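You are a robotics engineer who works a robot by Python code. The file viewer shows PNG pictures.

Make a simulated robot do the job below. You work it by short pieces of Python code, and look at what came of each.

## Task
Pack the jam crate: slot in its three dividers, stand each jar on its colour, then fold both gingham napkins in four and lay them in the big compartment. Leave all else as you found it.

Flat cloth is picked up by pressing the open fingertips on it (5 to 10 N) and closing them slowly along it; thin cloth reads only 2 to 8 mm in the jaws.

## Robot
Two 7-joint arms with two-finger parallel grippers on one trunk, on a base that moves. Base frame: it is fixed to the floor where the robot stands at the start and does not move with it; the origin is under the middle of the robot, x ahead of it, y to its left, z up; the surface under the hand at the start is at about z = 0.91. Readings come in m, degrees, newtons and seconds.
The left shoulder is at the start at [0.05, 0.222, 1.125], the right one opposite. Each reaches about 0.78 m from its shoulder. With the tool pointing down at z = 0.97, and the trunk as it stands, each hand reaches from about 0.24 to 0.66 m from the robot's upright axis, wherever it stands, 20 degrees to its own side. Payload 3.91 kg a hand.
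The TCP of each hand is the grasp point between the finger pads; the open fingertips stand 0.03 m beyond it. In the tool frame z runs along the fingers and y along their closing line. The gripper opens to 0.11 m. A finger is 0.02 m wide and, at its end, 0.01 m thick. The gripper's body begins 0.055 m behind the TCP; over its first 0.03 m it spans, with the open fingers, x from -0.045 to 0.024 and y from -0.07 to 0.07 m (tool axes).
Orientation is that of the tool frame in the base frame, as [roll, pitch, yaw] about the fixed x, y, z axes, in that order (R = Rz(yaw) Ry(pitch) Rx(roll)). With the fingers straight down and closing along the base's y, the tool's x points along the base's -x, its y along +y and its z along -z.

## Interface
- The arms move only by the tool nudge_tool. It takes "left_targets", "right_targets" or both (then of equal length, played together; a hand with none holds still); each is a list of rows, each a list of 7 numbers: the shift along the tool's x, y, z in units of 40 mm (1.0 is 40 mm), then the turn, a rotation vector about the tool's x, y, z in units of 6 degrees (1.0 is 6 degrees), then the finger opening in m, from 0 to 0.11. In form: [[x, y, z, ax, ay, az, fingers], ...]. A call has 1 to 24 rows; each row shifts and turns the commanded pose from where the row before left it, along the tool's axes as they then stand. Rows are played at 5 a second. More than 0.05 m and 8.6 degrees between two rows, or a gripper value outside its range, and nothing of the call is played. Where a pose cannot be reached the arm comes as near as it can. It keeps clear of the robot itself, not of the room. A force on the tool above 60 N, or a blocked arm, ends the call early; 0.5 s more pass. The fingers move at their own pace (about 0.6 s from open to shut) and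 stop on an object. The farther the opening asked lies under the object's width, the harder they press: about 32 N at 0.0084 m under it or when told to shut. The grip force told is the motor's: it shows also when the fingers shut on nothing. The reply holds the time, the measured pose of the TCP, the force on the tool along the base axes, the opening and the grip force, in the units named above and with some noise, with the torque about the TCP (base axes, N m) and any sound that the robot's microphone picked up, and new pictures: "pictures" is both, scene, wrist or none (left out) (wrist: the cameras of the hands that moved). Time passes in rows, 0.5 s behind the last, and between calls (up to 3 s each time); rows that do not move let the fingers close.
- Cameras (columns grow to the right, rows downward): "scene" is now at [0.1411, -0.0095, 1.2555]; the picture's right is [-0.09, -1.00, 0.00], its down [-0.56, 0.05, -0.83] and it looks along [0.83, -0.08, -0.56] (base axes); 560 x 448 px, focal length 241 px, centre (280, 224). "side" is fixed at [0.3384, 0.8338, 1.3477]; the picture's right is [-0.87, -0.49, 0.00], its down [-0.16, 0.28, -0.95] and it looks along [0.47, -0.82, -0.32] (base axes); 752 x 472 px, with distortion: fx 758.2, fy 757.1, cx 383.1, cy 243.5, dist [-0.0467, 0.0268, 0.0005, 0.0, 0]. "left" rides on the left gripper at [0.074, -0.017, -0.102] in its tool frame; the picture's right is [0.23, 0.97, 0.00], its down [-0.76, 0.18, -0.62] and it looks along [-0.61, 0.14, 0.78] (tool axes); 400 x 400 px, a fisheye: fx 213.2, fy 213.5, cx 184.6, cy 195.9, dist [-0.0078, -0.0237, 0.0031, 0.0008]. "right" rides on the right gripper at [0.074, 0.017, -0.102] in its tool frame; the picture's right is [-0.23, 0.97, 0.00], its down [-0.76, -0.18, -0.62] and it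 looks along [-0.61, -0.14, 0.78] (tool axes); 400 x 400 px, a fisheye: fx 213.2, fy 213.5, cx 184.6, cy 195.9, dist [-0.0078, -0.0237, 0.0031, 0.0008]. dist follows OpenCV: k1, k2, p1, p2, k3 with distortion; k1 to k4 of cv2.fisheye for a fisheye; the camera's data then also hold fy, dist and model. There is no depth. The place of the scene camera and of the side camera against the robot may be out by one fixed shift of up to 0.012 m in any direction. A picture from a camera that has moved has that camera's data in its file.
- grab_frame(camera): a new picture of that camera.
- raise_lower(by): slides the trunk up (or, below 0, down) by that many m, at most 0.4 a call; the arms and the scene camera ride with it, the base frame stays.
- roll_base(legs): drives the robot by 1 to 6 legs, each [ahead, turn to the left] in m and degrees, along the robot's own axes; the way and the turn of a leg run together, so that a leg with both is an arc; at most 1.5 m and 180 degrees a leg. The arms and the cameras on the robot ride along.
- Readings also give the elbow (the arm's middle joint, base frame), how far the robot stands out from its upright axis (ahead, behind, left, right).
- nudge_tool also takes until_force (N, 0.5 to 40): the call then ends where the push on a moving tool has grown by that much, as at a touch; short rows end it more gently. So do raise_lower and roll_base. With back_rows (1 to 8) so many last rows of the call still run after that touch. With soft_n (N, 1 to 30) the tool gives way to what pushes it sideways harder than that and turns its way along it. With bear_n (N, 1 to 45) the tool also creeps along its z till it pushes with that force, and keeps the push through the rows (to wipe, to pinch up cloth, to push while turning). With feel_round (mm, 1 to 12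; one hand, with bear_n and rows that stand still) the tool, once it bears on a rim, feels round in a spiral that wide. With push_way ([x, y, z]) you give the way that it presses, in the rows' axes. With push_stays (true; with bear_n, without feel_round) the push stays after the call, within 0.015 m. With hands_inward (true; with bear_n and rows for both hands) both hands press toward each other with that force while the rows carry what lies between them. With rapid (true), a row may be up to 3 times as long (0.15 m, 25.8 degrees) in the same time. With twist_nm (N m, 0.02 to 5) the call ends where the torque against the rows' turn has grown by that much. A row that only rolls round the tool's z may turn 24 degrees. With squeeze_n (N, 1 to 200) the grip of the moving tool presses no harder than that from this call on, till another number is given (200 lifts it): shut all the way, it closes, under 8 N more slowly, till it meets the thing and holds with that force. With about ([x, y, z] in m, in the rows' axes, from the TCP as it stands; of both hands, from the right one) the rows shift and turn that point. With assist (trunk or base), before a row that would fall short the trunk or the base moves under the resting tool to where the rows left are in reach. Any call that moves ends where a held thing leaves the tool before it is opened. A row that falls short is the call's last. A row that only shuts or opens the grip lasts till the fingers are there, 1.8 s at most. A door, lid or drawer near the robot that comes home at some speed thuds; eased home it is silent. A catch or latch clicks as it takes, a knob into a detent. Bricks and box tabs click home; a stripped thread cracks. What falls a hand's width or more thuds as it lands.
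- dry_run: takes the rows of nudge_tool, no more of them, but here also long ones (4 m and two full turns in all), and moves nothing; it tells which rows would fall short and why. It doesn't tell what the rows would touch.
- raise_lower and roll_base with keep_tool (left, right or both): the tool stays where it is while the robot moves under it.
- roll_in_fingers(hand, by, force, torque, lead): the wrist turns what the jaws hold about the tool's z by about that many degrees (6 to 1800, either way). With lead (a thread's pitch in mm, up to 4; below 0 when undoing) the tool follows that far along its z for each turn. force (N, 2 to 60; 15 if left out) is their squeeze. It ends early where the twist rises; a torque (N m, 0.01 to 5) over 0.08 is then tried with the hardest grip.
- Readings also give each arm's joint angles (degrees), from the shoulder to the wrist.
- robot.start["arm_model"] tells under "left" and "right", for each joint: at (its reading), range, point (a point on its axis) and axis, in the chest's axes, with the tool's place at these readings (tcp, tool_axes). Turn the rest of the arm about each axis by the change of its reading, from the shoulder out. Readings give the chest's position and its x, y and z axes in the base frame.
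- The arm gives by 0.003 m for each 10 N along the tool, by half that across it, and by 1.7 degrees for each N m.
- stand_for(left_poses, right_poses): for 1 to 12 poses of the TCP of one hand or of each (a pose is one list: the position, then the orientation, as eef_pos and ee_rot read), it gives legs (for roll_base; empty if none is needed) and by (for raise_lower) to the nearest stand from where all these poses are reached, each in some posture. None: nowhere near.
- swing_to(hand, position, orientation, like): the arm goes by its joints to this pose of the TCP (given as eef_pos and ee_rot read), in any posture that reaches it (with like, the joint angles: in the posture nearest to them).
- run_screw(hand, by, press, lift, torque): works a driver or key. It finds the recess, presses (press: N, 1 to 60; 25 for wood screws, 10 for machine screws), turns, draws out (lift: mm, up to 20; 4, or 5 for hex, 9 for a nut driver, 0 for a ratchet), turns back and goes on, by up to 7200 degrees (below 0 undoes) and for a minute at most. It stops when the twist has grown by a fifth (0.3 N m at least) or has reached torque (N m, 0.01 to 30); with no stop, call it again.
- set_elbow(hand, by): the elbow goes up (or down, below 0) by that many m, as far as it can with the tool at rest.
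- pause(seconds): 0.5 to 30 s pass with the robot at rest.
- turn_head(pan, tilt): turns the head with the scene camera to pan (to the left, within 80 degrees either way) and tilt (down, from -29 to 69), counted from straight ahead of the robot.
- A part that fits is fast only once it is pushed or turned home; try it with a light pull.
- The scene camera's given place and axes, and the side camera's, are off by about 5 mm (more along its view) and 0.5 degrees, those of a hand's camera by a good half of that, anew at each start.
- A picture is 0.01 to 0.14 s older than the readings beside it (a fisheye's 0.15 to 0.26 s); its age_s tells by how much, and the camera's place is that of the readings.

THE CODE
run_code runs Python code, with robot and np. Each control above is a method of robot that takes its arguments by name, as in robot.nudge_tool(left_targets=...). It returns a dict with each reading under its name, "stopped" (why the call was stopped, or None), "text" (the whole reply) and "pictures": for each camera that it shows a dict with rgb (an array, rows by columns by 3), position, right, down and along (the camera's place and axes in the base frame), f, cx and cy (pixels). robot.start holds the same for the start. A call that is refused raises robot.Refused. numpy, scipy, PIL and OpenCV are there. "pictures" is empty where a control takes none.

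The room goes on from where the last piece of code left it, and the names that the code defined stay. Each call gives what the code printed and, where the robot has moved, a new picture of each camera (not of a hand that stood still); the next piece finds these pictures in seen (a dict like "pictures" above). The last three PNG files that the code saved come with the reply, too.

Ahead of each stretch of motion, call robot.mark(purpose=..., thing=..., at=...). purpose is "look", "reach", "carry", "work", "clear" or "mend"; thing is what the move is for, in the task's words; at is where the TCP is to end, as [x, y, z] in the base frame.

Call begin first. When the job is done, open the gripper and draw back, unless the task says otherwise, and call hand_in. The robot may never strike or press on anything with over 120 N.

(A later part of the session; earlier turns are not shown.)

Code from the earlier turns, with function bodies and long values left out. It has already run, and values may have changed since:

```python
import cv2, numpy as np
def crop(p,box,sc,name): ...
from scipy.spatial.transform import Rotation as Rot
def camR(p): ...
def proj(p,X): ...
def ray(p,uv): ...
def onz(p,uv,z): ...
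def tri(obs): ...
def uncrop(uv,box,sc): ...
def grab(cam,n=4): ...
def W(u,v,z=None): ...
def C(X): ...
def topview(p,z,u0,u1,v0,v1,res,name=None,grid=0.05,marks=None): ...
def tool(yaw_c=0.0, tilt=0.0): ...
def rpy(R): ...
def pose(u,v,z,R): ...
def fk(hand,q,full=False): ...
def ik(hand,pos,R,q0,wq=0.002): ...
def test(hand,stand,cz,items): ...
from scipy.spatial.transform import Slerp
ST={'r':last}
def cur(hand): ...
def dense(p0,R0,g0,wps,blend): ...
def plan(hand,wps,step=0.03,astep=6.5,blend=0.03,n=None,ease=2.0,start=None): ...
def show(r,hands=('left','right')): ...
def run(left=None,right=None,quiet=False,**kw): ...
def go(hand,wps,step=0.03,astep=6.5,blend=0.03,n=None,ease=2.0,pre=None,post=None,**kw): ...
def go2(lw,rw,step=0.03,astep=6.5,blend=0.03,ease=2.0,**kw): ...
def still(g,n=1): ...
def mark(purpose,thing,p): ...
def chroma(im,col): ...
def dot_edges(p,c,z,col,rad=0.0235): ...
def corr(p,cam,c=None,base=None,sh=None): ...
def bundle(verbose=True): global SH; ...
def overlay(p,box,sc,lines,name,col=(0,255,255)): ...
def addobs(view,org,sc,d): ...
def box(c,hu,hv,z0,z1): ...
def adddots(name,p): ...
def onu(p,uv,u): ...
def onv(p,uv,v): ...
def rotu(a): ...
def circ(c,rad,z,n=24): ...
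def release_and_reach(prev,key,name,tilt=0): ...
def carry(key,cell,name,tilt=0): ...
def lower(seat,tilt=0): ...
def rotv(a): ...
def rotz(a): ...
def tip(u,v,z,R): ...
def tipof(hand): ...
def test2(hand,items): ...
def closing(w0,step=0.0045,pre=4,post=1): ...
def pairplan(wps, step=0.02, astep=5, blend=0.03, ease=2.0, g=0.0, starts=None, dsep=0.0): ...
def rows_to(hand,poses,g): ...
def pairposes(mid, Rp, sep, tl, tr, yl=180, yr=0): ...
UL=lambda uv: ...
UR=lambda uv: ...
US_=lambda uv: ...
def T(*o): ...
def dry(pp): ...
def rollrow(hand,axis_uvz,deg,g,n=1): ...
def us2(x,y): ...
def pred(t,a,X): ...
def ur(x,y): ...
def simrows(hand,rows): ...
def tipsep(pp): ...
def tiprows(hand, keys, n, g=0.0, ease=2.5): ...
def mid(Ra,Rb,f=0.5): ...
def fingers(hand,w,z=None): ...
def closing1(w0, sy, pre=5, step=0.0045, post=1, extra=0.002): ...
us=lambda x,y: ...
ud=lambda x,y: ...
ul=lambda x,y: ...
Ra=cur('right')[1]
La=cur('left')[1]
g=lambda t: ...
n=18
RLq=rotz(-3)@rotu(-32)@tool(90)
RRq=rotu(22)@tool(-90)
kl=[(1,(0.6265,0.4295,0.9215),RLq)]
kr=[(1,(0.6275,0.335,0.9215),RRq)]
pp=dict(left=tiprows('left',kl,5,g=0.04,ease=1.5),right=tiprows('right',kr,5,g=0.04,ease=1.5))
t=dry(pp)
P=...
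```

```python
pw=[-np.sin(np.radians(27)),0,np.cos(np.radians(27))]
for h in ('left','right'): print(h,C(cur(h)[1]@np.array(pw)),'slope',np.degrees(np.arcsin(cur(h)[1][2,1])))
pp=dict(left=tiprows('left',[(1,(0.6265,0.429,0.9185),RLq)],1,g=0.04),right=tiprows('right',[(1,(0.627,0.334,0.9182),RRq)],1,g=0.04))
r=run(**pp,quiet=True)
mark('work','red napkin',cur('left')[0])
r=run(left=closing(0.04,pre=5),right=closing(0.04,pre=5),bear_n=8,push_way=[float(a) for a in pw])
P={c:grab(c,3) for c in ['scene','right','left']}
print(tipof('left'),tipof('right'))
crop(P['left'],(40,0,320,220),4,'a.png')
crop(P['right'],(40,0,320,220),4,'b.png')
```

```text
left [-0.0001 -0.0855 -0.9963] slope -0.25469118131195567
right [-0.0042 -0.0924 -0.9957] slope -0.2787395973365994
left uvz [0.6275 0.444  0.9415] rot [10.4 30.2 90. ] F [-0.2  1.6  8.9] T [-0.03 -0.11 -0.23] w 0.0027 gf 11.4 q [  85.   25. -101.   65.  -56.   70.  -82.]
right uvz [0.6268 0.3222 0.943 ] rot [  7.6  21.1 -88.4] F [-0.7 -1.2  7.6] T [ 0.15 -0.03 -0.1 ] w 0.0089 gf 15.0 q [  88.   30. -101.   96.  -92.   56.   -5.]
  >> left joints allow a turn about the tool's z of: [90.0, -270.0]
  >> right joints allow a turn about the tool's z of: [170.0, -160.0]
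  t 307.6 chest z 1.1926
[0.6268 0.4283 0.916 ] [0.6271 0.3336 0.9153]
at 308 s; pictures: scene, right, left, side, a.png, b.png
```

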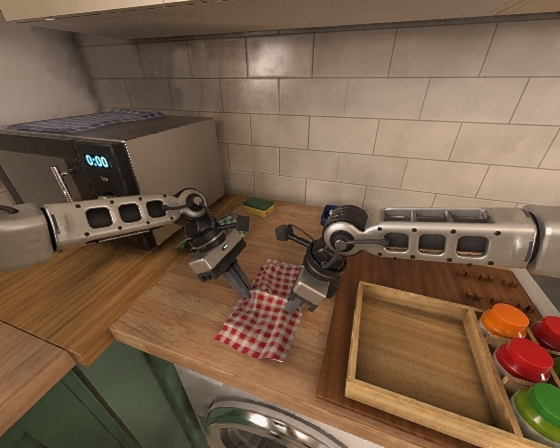

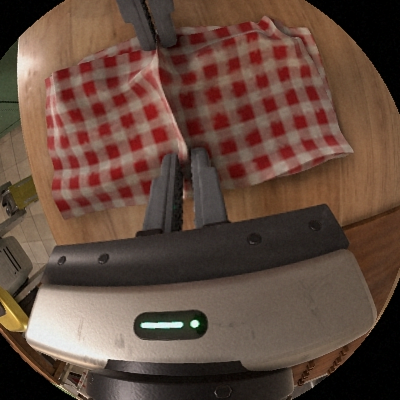

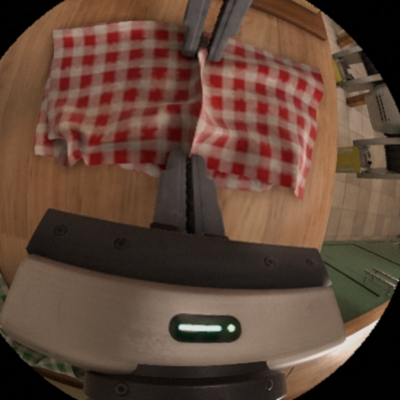

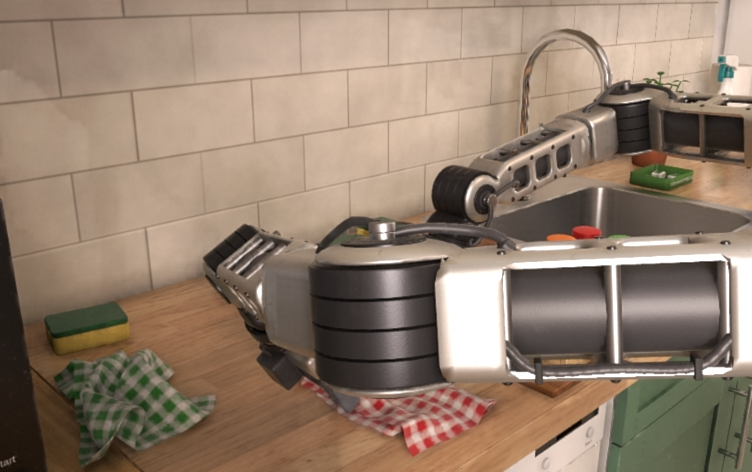

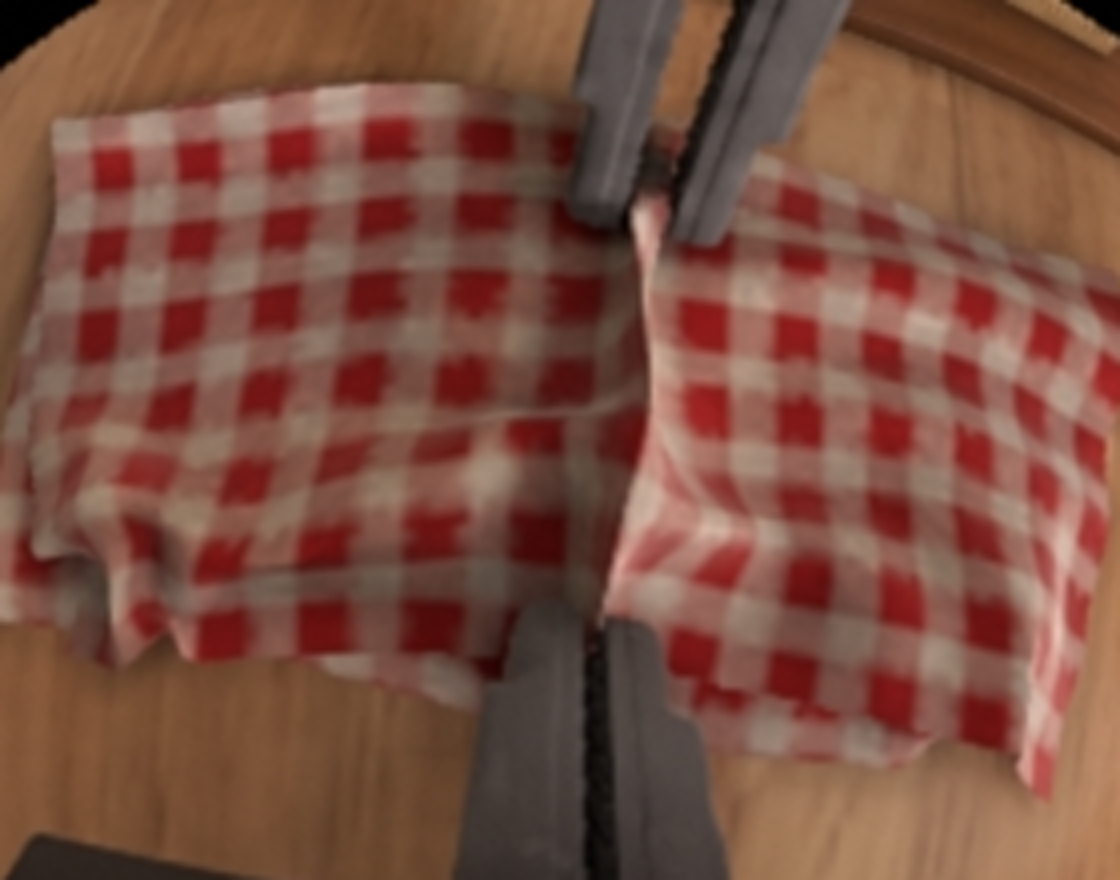

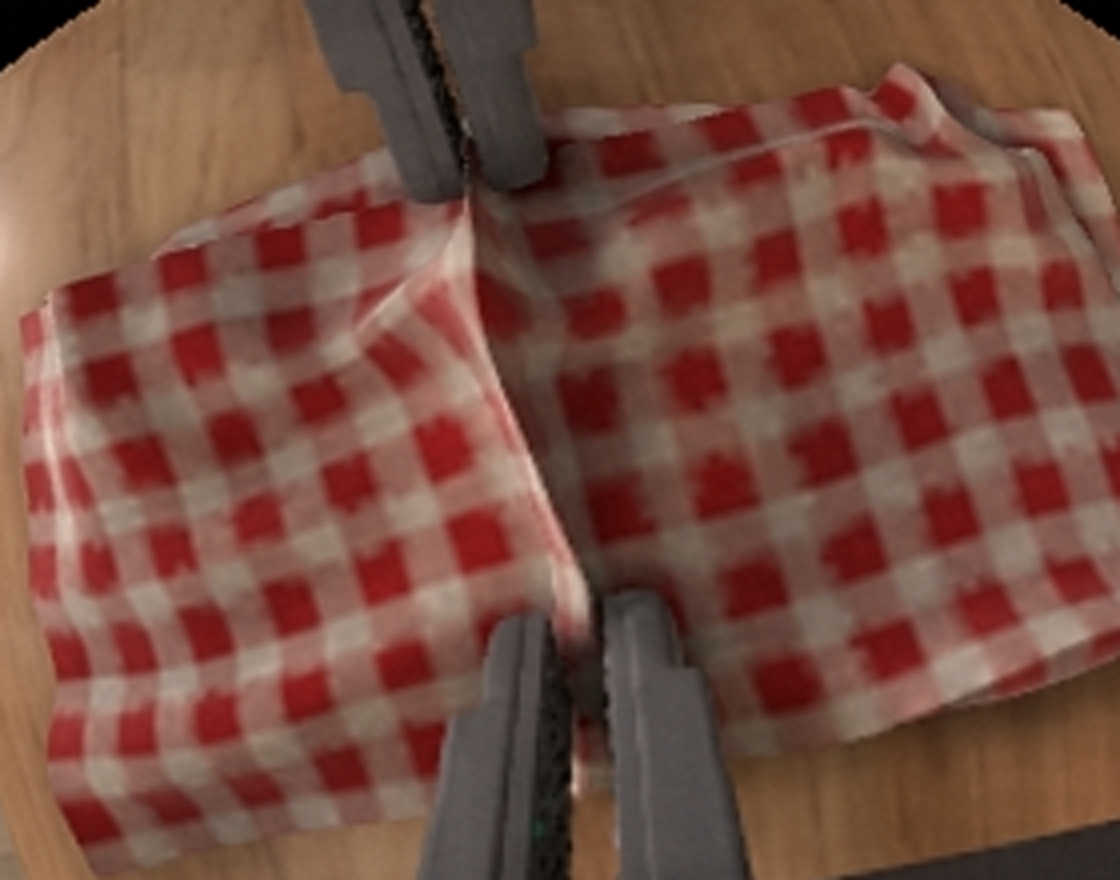

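```python
pp=pairplan([((0.627,0.381,0.962),np.eye(3))],step=0.015,ease=1.0)
pp={h:still(0.0,1)+pp[h] for h in pp}
mark('work','red napkin',cur('left')[0]+np.array([0,0,0.045]))
r=run(**pp)
P={c:grab(c,3) for c in ['scene','right','left','side']}
print(tipof('left'),tipof('right'))
crop(P['scene'],(190,240,330,380),6,'a.png')
crop(P['side'],(260,310,520,460),4.5,'b.png')
crop(P['left'],(40,0,320,220),4,'c.png')
```

```text
left uvz [0.6269 0.4447 0.9842] rot [10.5 30.1 89.9] F [ 1.   0.3 -2. ] T [-0.02 -0.05 -0.1 ] w 0.0027 gf 11.5 q [ 90.  27. -99.  68. -55.  73. -79.]
right uvz [0.6275 0.3219 0.9853] rot [  7.4  20.9 -88.5] F [ 0.6 -0.6 -1.1] T [ 0.04  0.23 -0.17] w 0.0081 gf 12.2 q [ 92.  31. -98.  97. -88.  61.  -5.]
  >> left joints allow a turn about the tool's z of: [90.0, -270.0]
  >> right joints allow a turn about the tool's z of: [180.0, -160.0]
  t 309.3 chest z 1.1926
[0.6261 0.4289 0.9587] [0.6278 0.3332 0.9575]
at 309 s; pictures: scene, right, left, side, a.png, b.png, c.png
```

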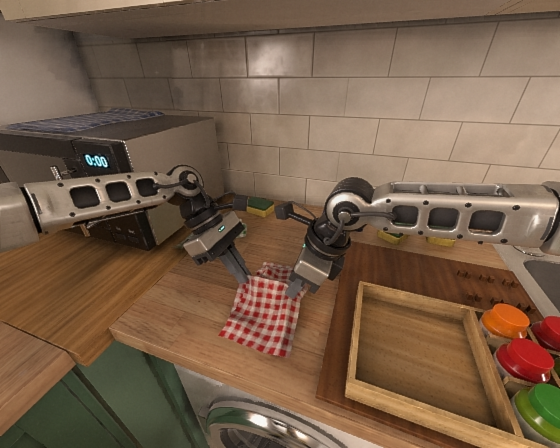

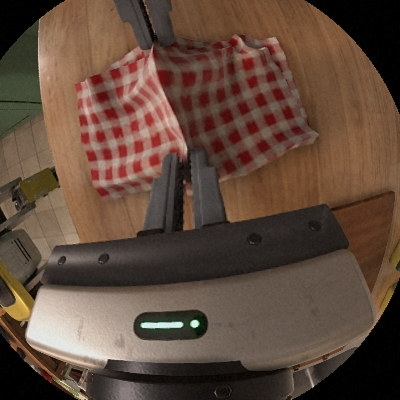

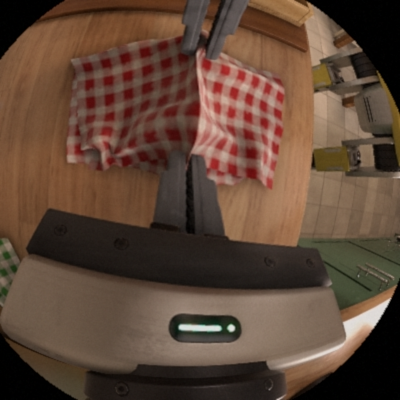

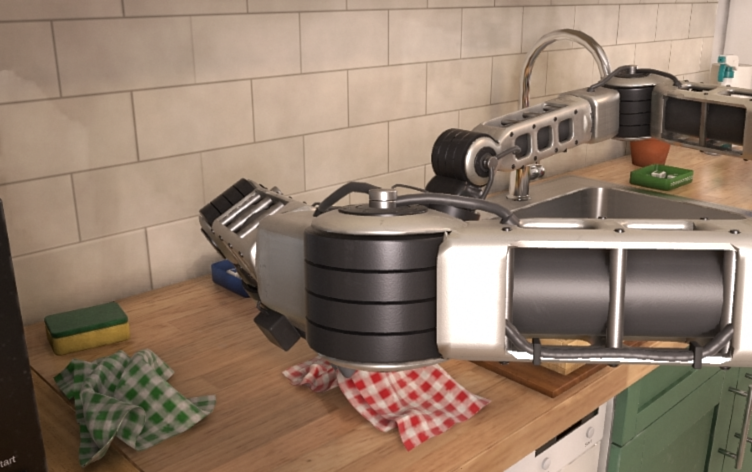

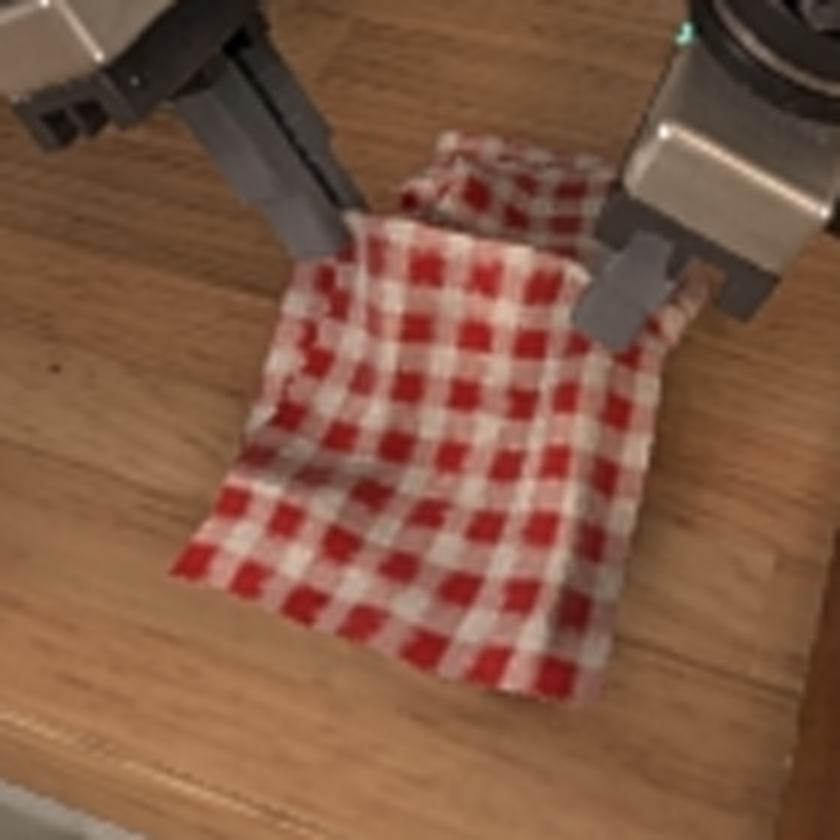

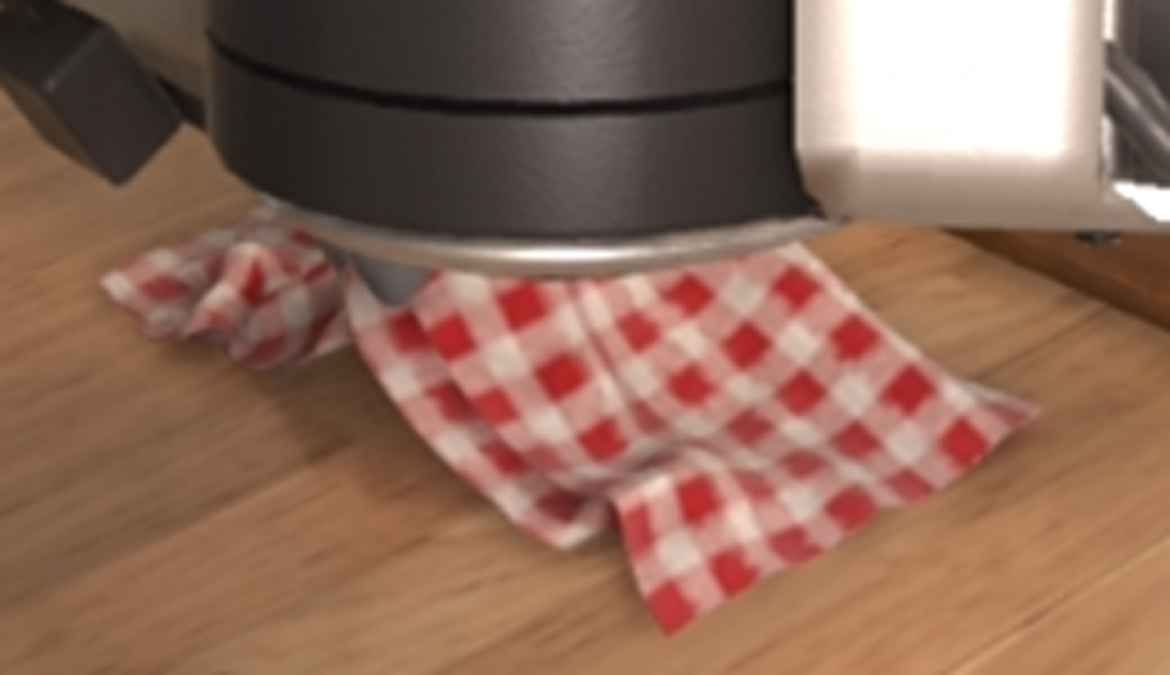

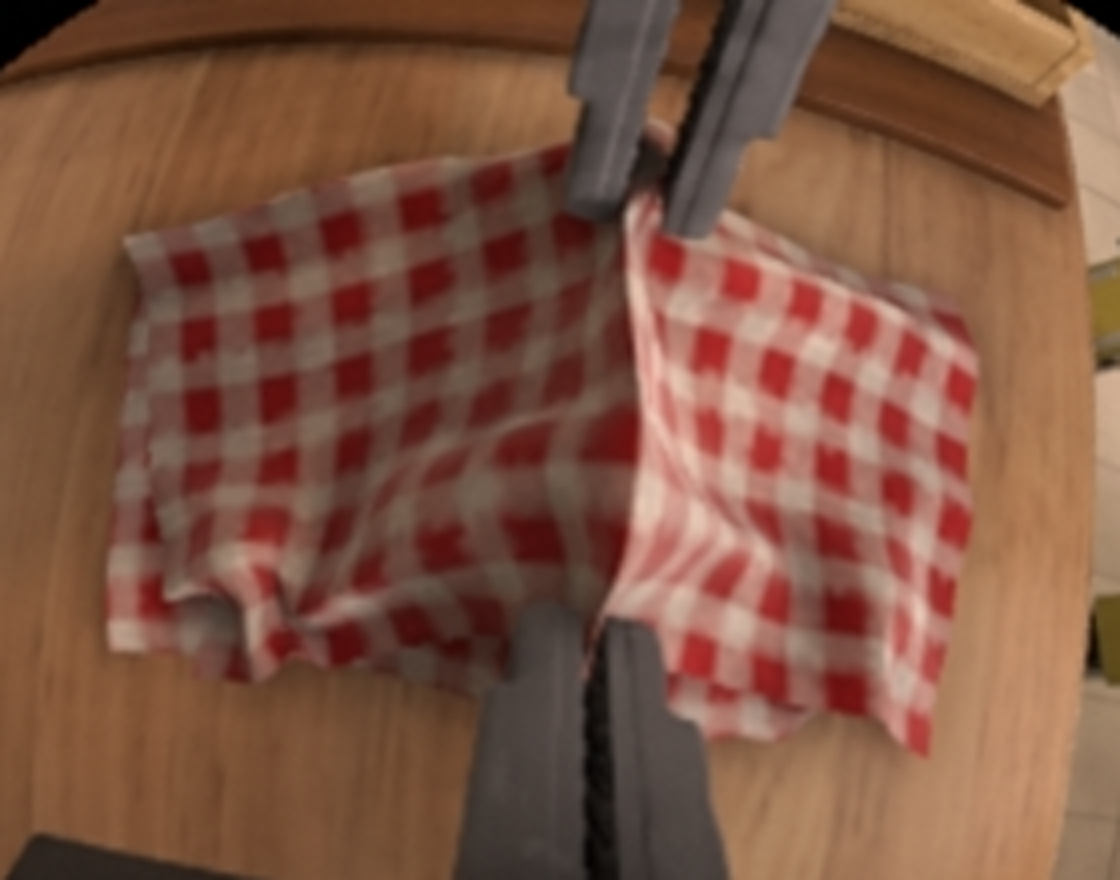

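```python
def test3(hand,items,dz=0.0):
    r=ST['r']; Rb=np.array(r['chest axes']).T; o=np.array(r['chest position'])+np.array([0,0,dz]); q=np.array(r[hand+'_joint angles'],float)
    p0,R0=cur(hand); p0=p0+np.array([0,0,dz])
    for p,R in items:
        sl=Slerp([0,1],Rot.from_matrix([R0,R]))
        for s in np.linspace(0,1,7)[1:]:
            q,e,ea=ik(hand,Rb.T@(p0+(p-p0)*s-o),Rb.T@sl(s).as_matrix(),q)
        p0,R0=p,R
        print(hand,C(p),np.round(q),'err %.1f %.1f'%(e,ea))
for dz in (0,0.08):
  for th in (10,25):
    print('dz',dz,'tilt',th)
    R1=rotu(22)@tool(-90); R2=rotv(-th)@rotu(16)@tool(-90)
    test3('right',[(tip(0.66,0.072,1.10,R1),R1),(tip(0.545,0.072,0.942,R2),R2)],dz)
    R1=rotv(-5)@rotu(-32)@tool(90); R2=rotv(-th)@rotu(-38)@tool(90)
    test3('left',[(tip(0.66,0.167,1.10,R1),R1),(tip(0.545,0.167,0.942,R2),R2)],dz)
```

```text
dz 0 tilt 10
right [0.66   0.0608 1.1278] [106.  73. -88. 105. -68.  88. -35.] err 0.0 0.0
right [0.54   0.0637 0.9704] [  83.   87.  -94.  142. -104.   65.  -15.] err 3.0 0.8
left [0.6578 0.1829 1.1253] [105.  -6. -94.  58. -54.  68. -51.] err 0.0 0.0
left [0.5409 0.1855 0.9653] [  97.    8. -112.  101.  -79.   29.  -28.] err 0.0 0.0
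dz 0 tilt 25
right [0.66   0.0608 1.1278] [106.  73. -88. 105. -68.  88. -35.] err 0.0 0.0
right [0.5328 0.0637 0.9681] [  77.   88.  -94.  142. -116.   59.  -15.] err 32.0 7.5
left [0.6578 0.1829 1.1253] [105.  -6. -94.  58. -54.  68. -51.] err 0.0 0.0
left [0.535  0.1855 0.9634] [  91.   12. -109.  111. -120.   31.   -3.] err 0.0 0.0
dz 0.08 tilt 10
right [0.66   0.0608 1.1278] [ 98.  76. -93. 109. -73.  76. -38.] err 0.0 0.0
right [0.54   0.0637 0.9704] [  78.   82. -110.  137. -123.   53.   -8.] err 0.0 0.0
left [0.6578 0.1829 1.1253] [ 97.  -6. -98.  61. -59.  60. -52.] err 0.0 0.0
left [0.5409 0.1855 0.9653] [  87.    6. -117.   95.  -87.   24.  -29.] err 0.0 0.0
dz 0.08 tilt 25
right [0.66   0.0608 1.1278] [ 98.  76. -93. 109. -73.  76. -38.] err 0.0 0.0
right [0.5328 0.0637 0.9681] [  53.   83.  -93.  142. -153.   53.    4.] err 9.4 1.3
left [0.6578 0.1829 1.1253] [ 97.  -6. -98.  61. -59.  60. -52.] err 0.0 0.0
left [0.535  0.1855 0.9634] [  76.   12. -110.  103. -131.   30.   -7.] err 0.0 0.0
at 309 s; pictures: none, as the robot has not moved
```

```python
R2=rotv(12)@rotu(-32)@tool(90); test3('left',[(tip(0.648,0.167,0.942,R2),R2)])
pp=pairplan([((0.615,0.375,1.06),np.eye(3)),((0.575,0.27,1.115),np.eye(3)),((0.545,0.119,1.105),np.eye(3))],step=0.02,blend=0.06,ease=3.0)
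t=dry(pp); print(t,len(pp['left']))
if t.startswith('every'):
    mark('carry','red napkin',tip(0.545,0.167,1.105,RLq))
    r=run(**pp)
    P={c:grab(c,3) for c in ['scene','right','left','side']}
    print(tipof('left'),tipof('right'))
    crop(P['scene'],(320,180,540,448),4,'a.png')
    crop(P['side'],(400,150,700,400),3.5,'b.png')
    crop(P['left'],(40,0,320,220),4,'c.png')
```

```text
left [0.6533 0.1829 0.9669] [ 85. -17. -99.  36. -52.  75. -61.] err 0.0 0.0
every row is in reach 22
left uvz [0.5456 0.1823 1.1325] rot [10.5 30.1 90. ] F [ 0.4  0.3 -0.3] T [ 0.2  -0.14  0.14] w 0.0027 gf 11.3 q [110.   6. -94.  89. -52.  62. -35.]
right uvz [0.5455 0.0601 1.1321] rot [  7.1  21.  -88.7] F [ 0.4  0.8 -2. ] T [-0.12  0.2  -0.02] w 0.0081 gf 12.8 q [108.  85. -82. 131. -63.  88. -20.]
  >> left joints allow a turn about the tool's z of: [140.0, -260.0]
  >> right joints allow a turn about the tool's z of: [190.0, -150.0]
  t 314.1 chest z 1.1927
[0.5449 0.1666 1.107 ] [0.5456 0.0714 1.1043]
at 314 s; pictures: scene, right, left, side, a.png, b.png, c.png
```

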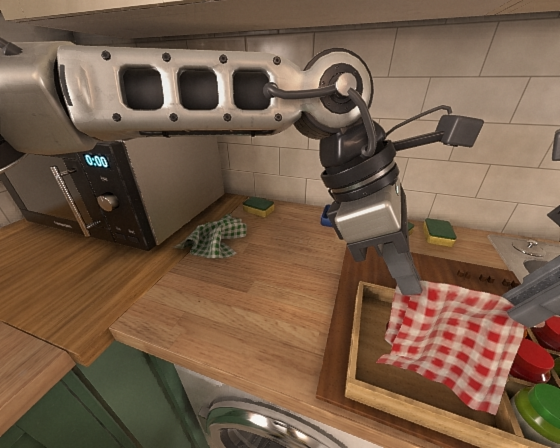

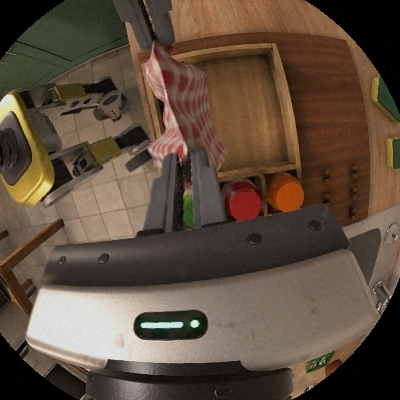

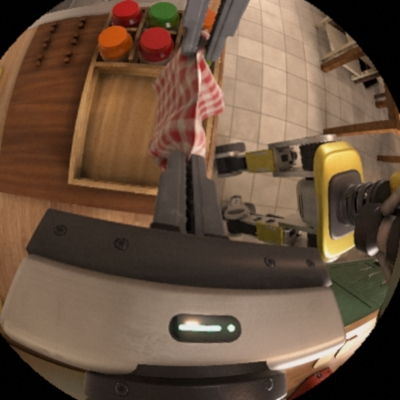

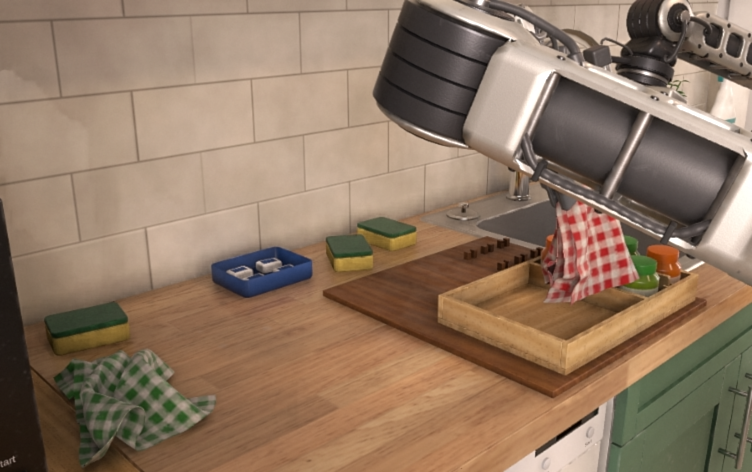

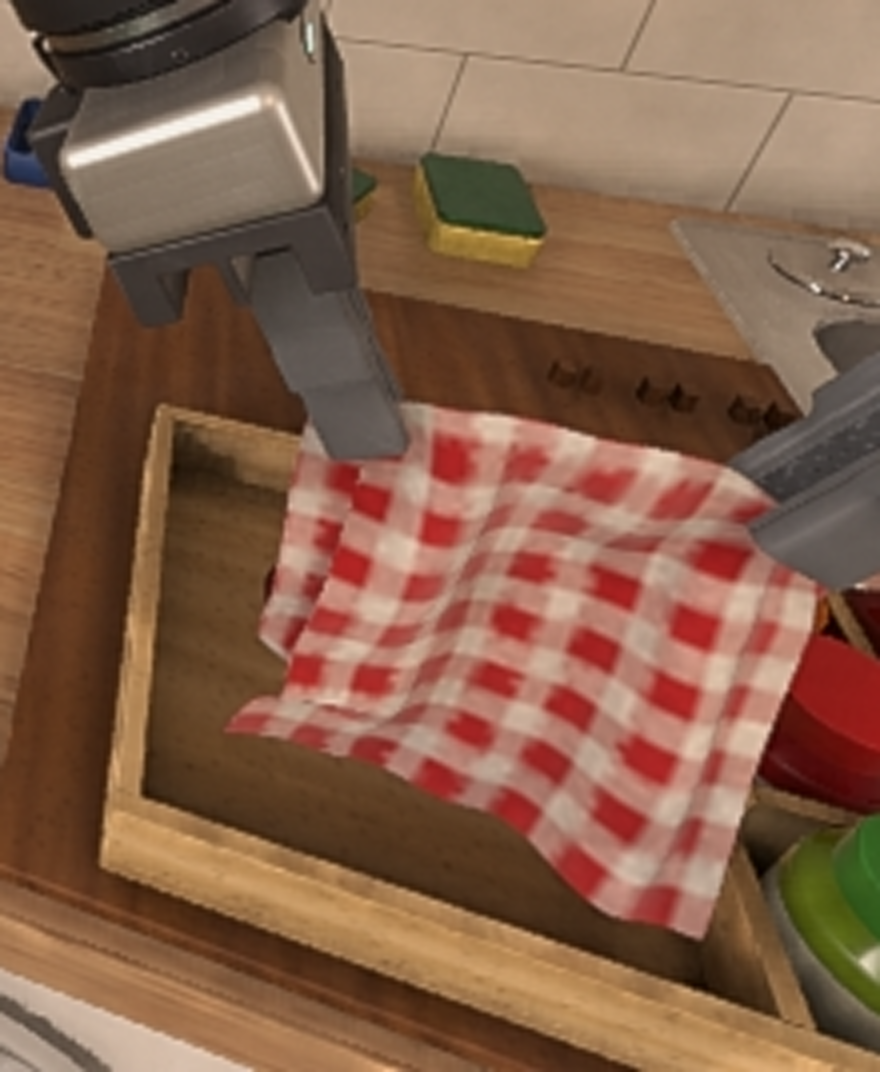

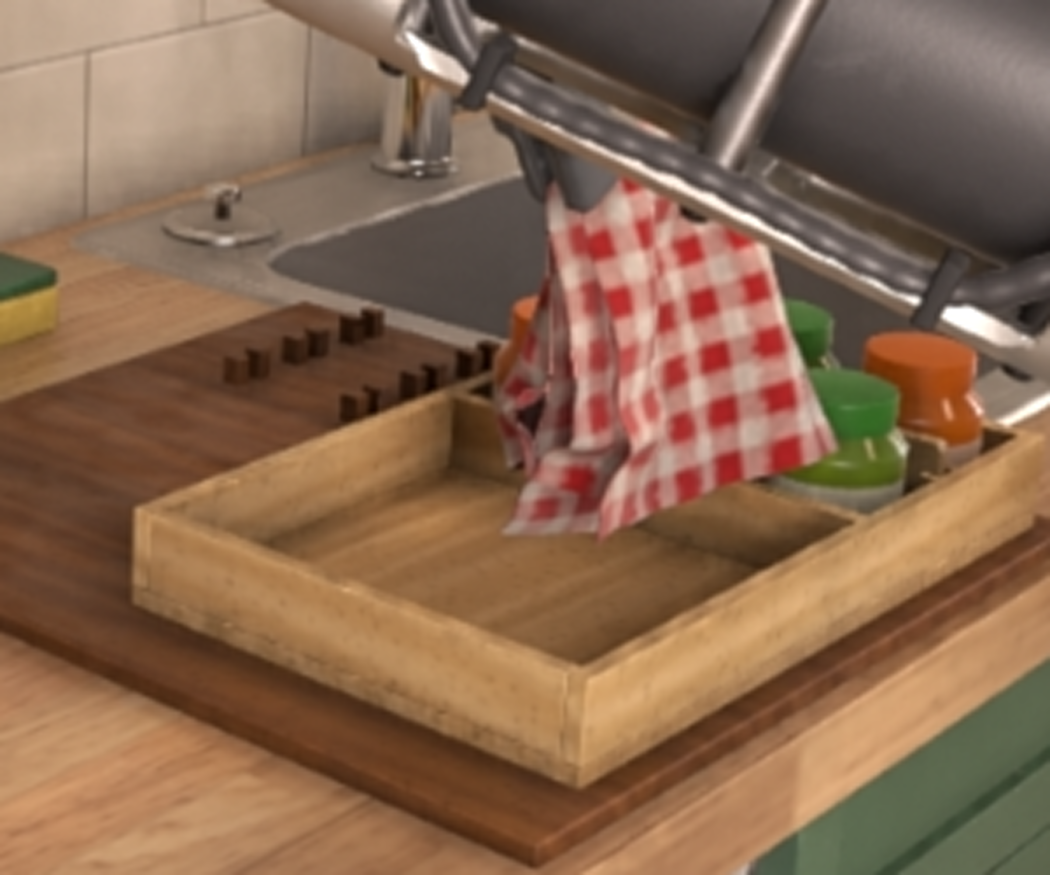

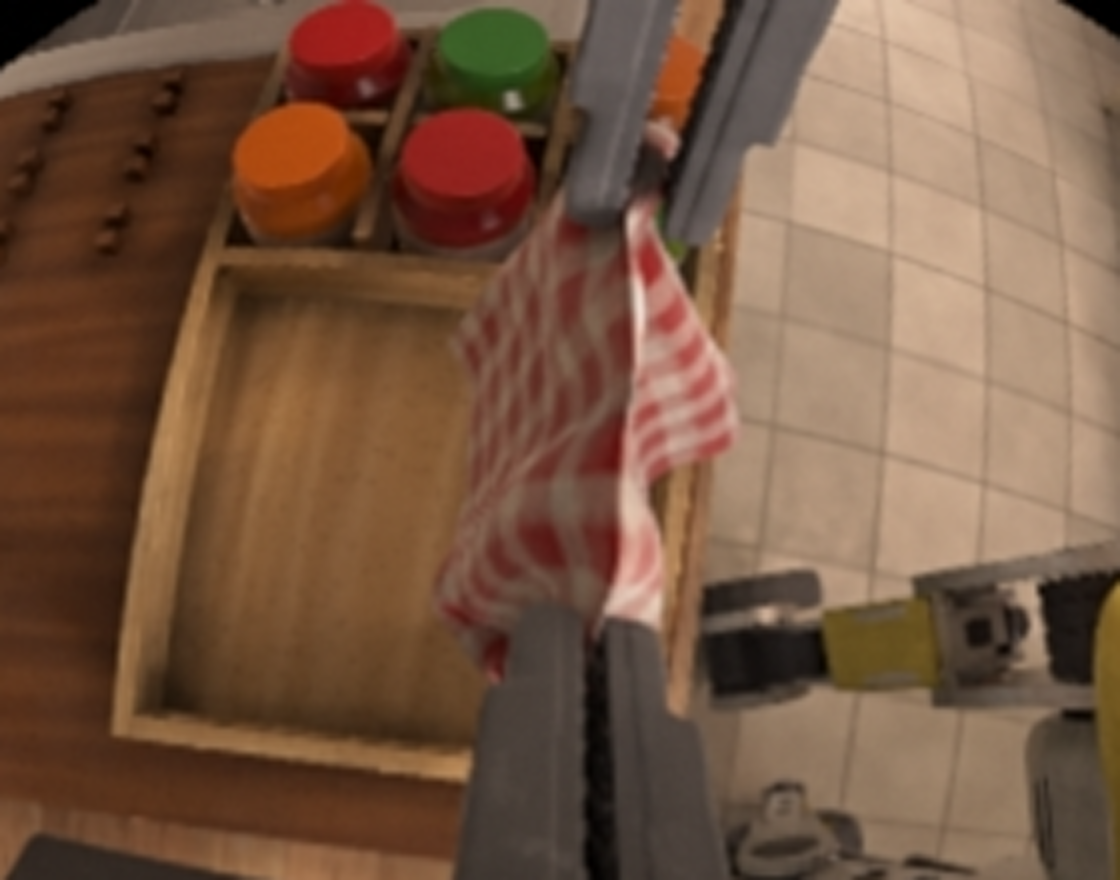

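```python
P={c:grab(c,4) for c in ['scene','right','left','side']}
crop(P['right'],(120,20,260,200),6,'a.png')
S=corr(P['scene'],'scene'); Sd=corr(P['side'],'side'); Lc=corr(P['left'],'left'); Rr=corr(P['right'],'right')
us=lambda x,y: uncrop((x,y),(320,180,540,448),4)
ud=lambda x,y: uncrop((x,y),(400,150,700,400),3.5)
ul=lambda x,y: uncrop((x,y),(40,0,320,220),4)
X,e=tri([(S,us(700,937)),(Sd,ud(838,447)),(Lc,ul(738,395))]); print('near crease',C(X),e)
X,e=tri([(S,us(228,728)),(Sd,ud(600,538))]); print('near hem',C(X),e)
X,e=tri([(Lc,ul(452,340)),(Rr,(224,168))]); print('far crease',C(X),e)
print([onv(Sd,ud(505,533),v) for v in (0.16,0.18)], [onv(Sd,ud(510,465),v) for v in (0.16,0.18)])
```

```text
near crease [0.4925 0.0666 0.997 ] [array([-3.4, -2.6]), array([1. , 0.7]), array([ 0.8, -1.5])]
near hem [0.5129 0.1836 0.9902] [array([-0.1, -0.7]), array([0.6, 0.4])]
far crease [0.5922 0.0247 0.8914] [array([2.9, 0.1]), array([ 3. , -0.9])]
[array([[0.5673, 0.16  , 0.969 ]]), array([[0.5536, 0.18  , 0.979 ]])] [array([[0.5672, 0.16  , 0.9948]]), array([[0.5535, 0.18  , 1.0041]])]
at 314 s; pictures: a.png
```

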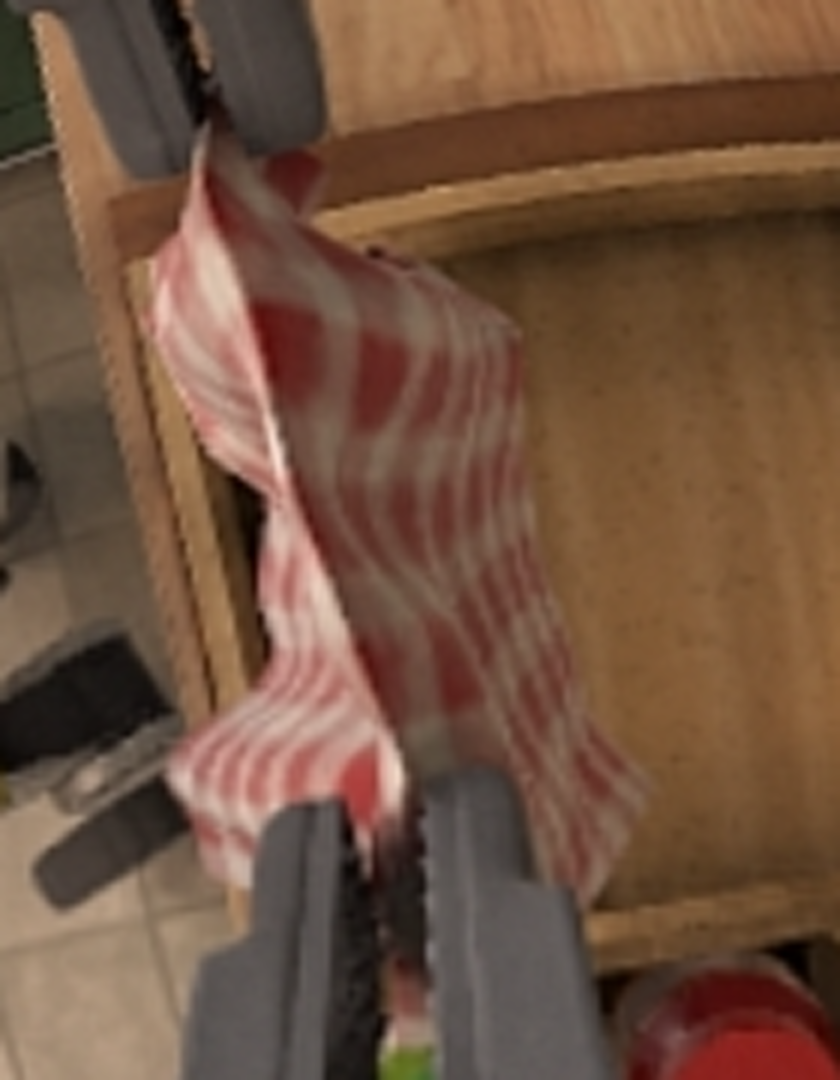

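```python
print(C(onz(Rr,(229,151),0.99)))
RRe=rotv(24)@rotu(14)@tool(-90); RLe=rotv(12)@rotz(-3)@rotu(-38)@tool(90)
RRm=rotv(22)@rotu(20)@tool(-90); RLm=rotv(12)@rotz(-3)@rotu(-33)@tool(90)
path=[(0.28,0.522,1.068),(0.42,0.528,1.042),(0.62,0.572,1.018),(0.82,0.618,0.983),(1,0.648,0.946)]
kr=[(t,(u,0.0705,z),mid(RRm,RRe,max(0,(t-0.42)/0.58))) for t,u,z in path]
kl=[(t,(u,0.1655,z-0.001),mid(RLm,RLe,max(0,(t-0.42)/0.58))) for t,u,z in path]
n=17
pp=dict(left=tiprows('left',kl,n),right=tiprows('right',kr,n))
print(tipsep(pp),np.abs(np.array(pp['right'])).max(0)); t=dry(pp); print(t)
if t.startswith('every'):
    mark('carry','red napkin',tip(*kl[-1][1],RLe))
    r=run(**pp)
    P={c:grab(c,3) for c in ['scene','right','left','side']}
    print(tipof('left'),tipof('right'))
    crop(P['scene'],(320,230,540,448),4,'a.png')
    crop(P['side'],(400,150,700,400),3.5,'b.png')
    crop(P['left'],(60,0,380,240),3.5,'c.png')
```

```text
[[0.5896 0.0625 0.99  ]]
Traceback (most recent call last):
  File "code114", line 5, in <module>
    kr=[(t,(u,0.0705,z),mid(RRm,RRe,max(0,(t-0.42)/0.58))) for t,u,z in path]
                        ~~~^^^^^^^^^^^^^^^^^^^^^^^^^^^^^^
  File "code77", line 21, in mid
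    def mid(Ra,Rb,f=0.5): return Slerp([0,1],Rot.from_matrix([Ra,Rb]))(f).as_matrix()
                                 ~~~~~~~~~~~~~~~~~~~~~~~~~~~~~~~~~~~~~^^^
ValueError: Interpolation times must be within the range [0, 1], both inclusive.
at 314 s; pictures: none, as the robot has not moved
```

```python
def mid(Ra,Rb,f=0.5): return Slerp([0,1],Rot.from_matrix([Ra,Rb]))(float(np.clip(f,0,1))).as_matrix()
kr=[(t,(u,0.0705,z),mid(RRm,RRe,(t-0.42)/0.58)) for t,u,z in path]
kl=[(t,(u,0.1655,z-0.001),mid(RLm,RLe,(t-0.42)/0.58)) for t,u,z in path]
n=17
pp=dict(left=tiprows('left',kl,n),right=tiprows('right',kr,n))
print(tipsep(pp),np.abs(np.array(pp['right'])).max(0)); t=dry(pp); print(t)
if t.startswith('every'):
    mark('carry','red napkin',tip(*kl[-1][1],RLe))
    r=run(**pp)
    P={c:grab(c,3) for c in ['scene','right','left','side']}
    print(tipof('left'),tipof('right'))
    crop(P['scene'],(320,230,540,448),4,'a.png')
    crop(P['side'],(400,150,700,400),3.5,'b.png')
    crop(P['left'],(60,0,380,240),3.5,'c.png')
```

```text
[0.095 0.095 0.095 0.095 0.095 0.095 0.095 0.095 0.095 0.095 0.095 0.095 0.095 0.095 0.095 0.095 0.095] [0.0951 0.4999 0.2612 0.8453 0.1181 0.3221 0.    ]
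every row is in reach
left uvz [0.6528 0.1836 0.9674] rot [26.9 31.4 99. ] F [-1.6 -0.6  2.3] T [ 0.44 -0.34  0.08] w 0.0027 gf 11.7 q [ 83. -15. -98.  35. -48.  75. -67.]
right uvz [0.6602 0.0631 0.9721] rot [-20.   19.4 -96.4] F [ 1.2 -1.3  1.5] T [ 0.07  0.08 -0.05] w 0.0081 gf 12.8 q [  90.   61. -100.   88.  -63.   87.  -44.]
  >> left joints allow a turn about the tool's z of: [100.0, -250.0]
  >> right joints allow a turn about the tool's z of: [230.0, -130.0]
  t 318.2 chest z 1.1922
[0.6469 0.1651 0.9446] [0.6483 0.0703 0.9455]
at 318 s; pictures: scene, right, left, side, a.png, b.png, c.png
```

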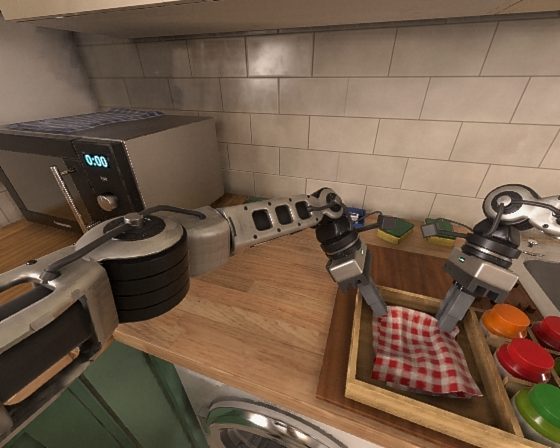

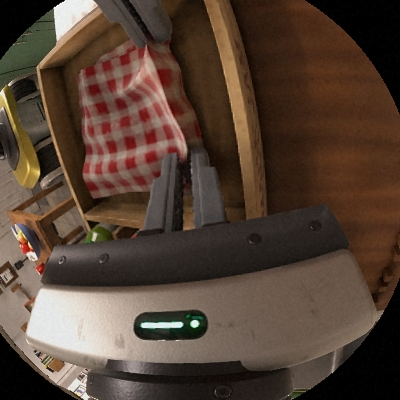

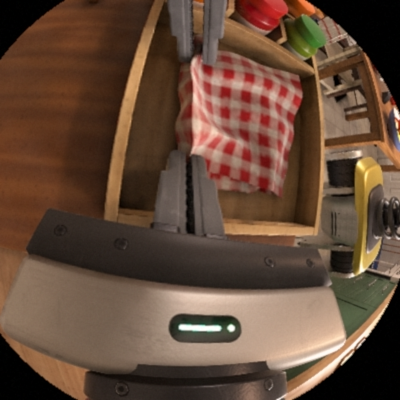

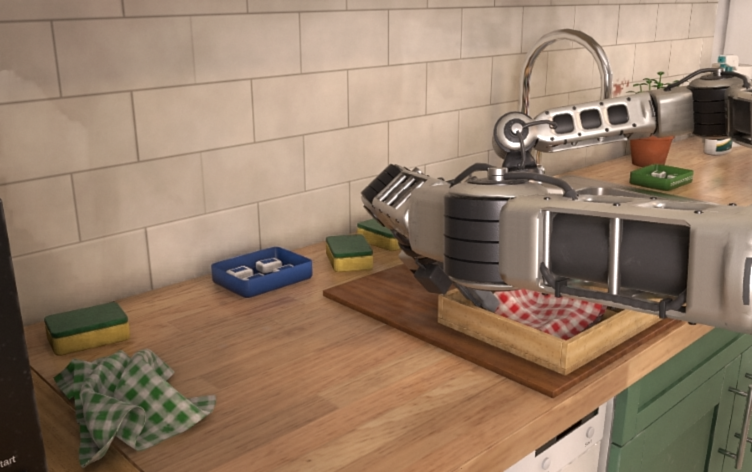

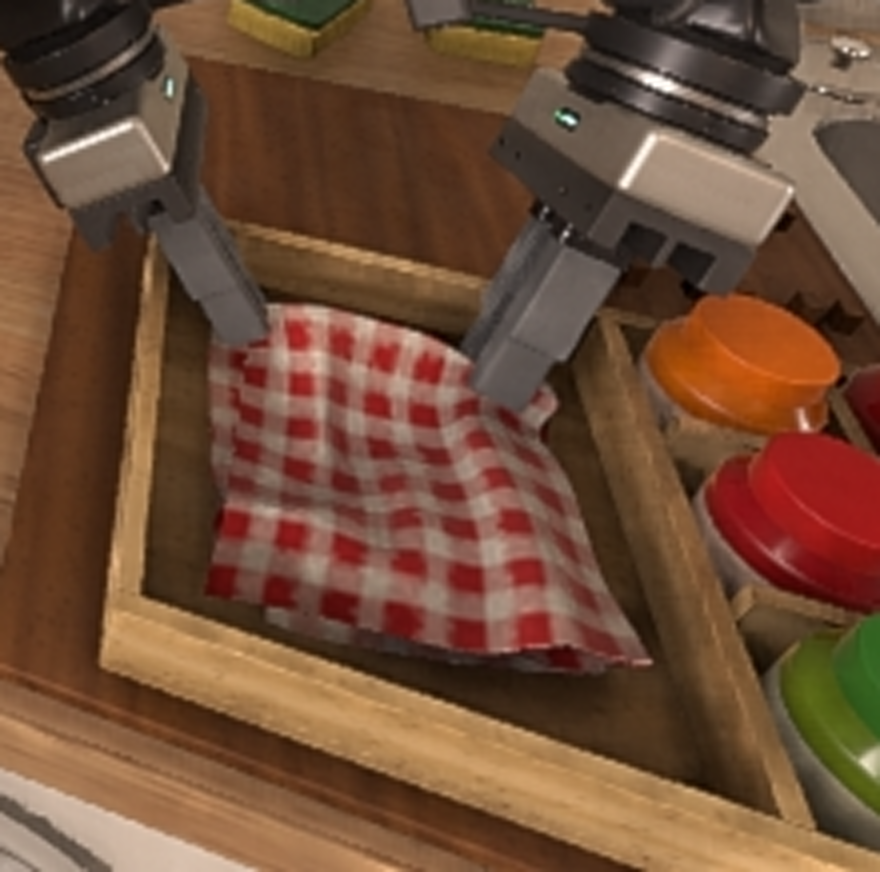

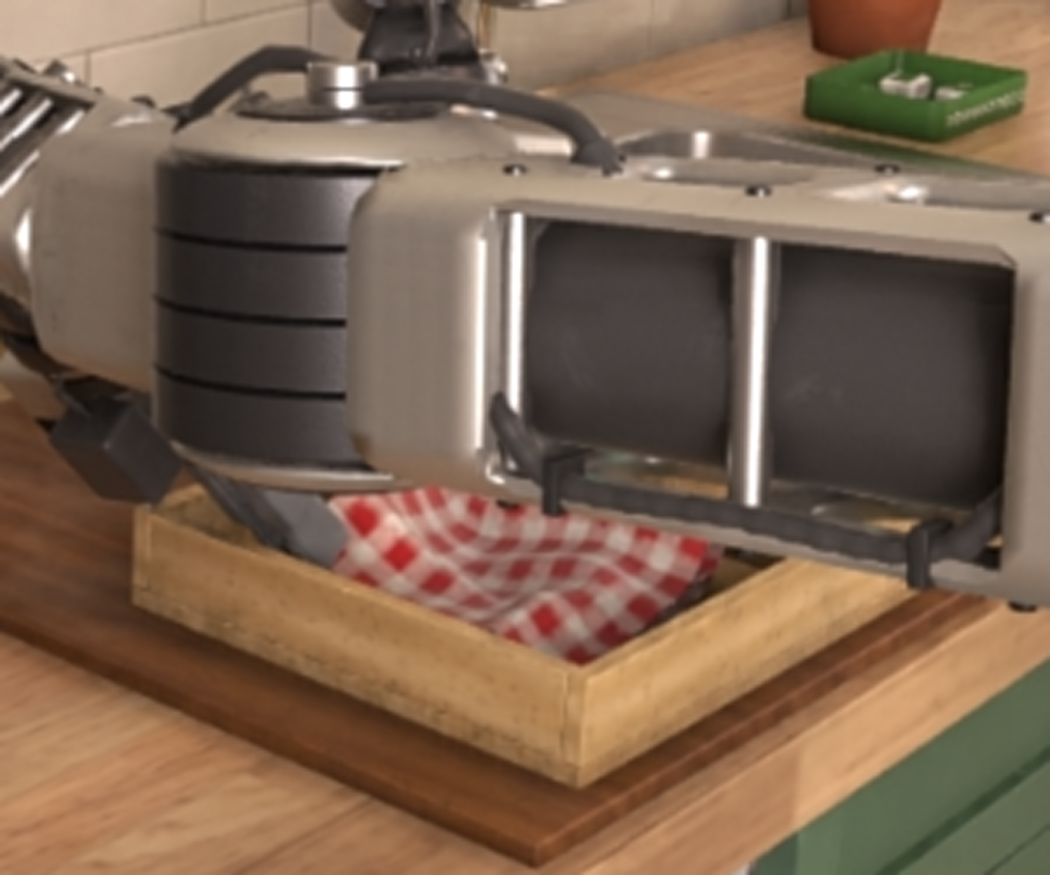

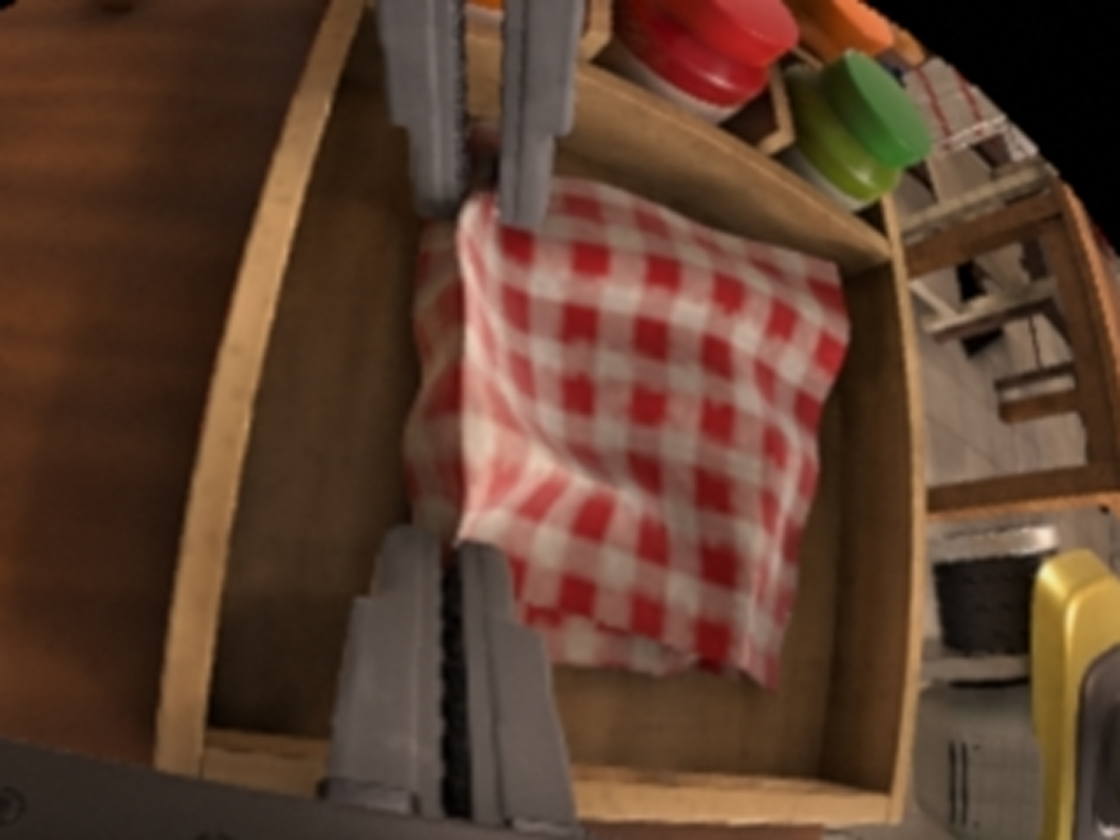

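```python
P={c:grab(c,8) for c in ['side']}
crop(P['side'],(45,335,225,472),6,'a.png')
topview(corr(P['side'],'side'),0.915,0.66,0.98,0.48,0.76,0.0004,'b.png')
```

```text
at 318 s; pictures: a.png, b.png
```

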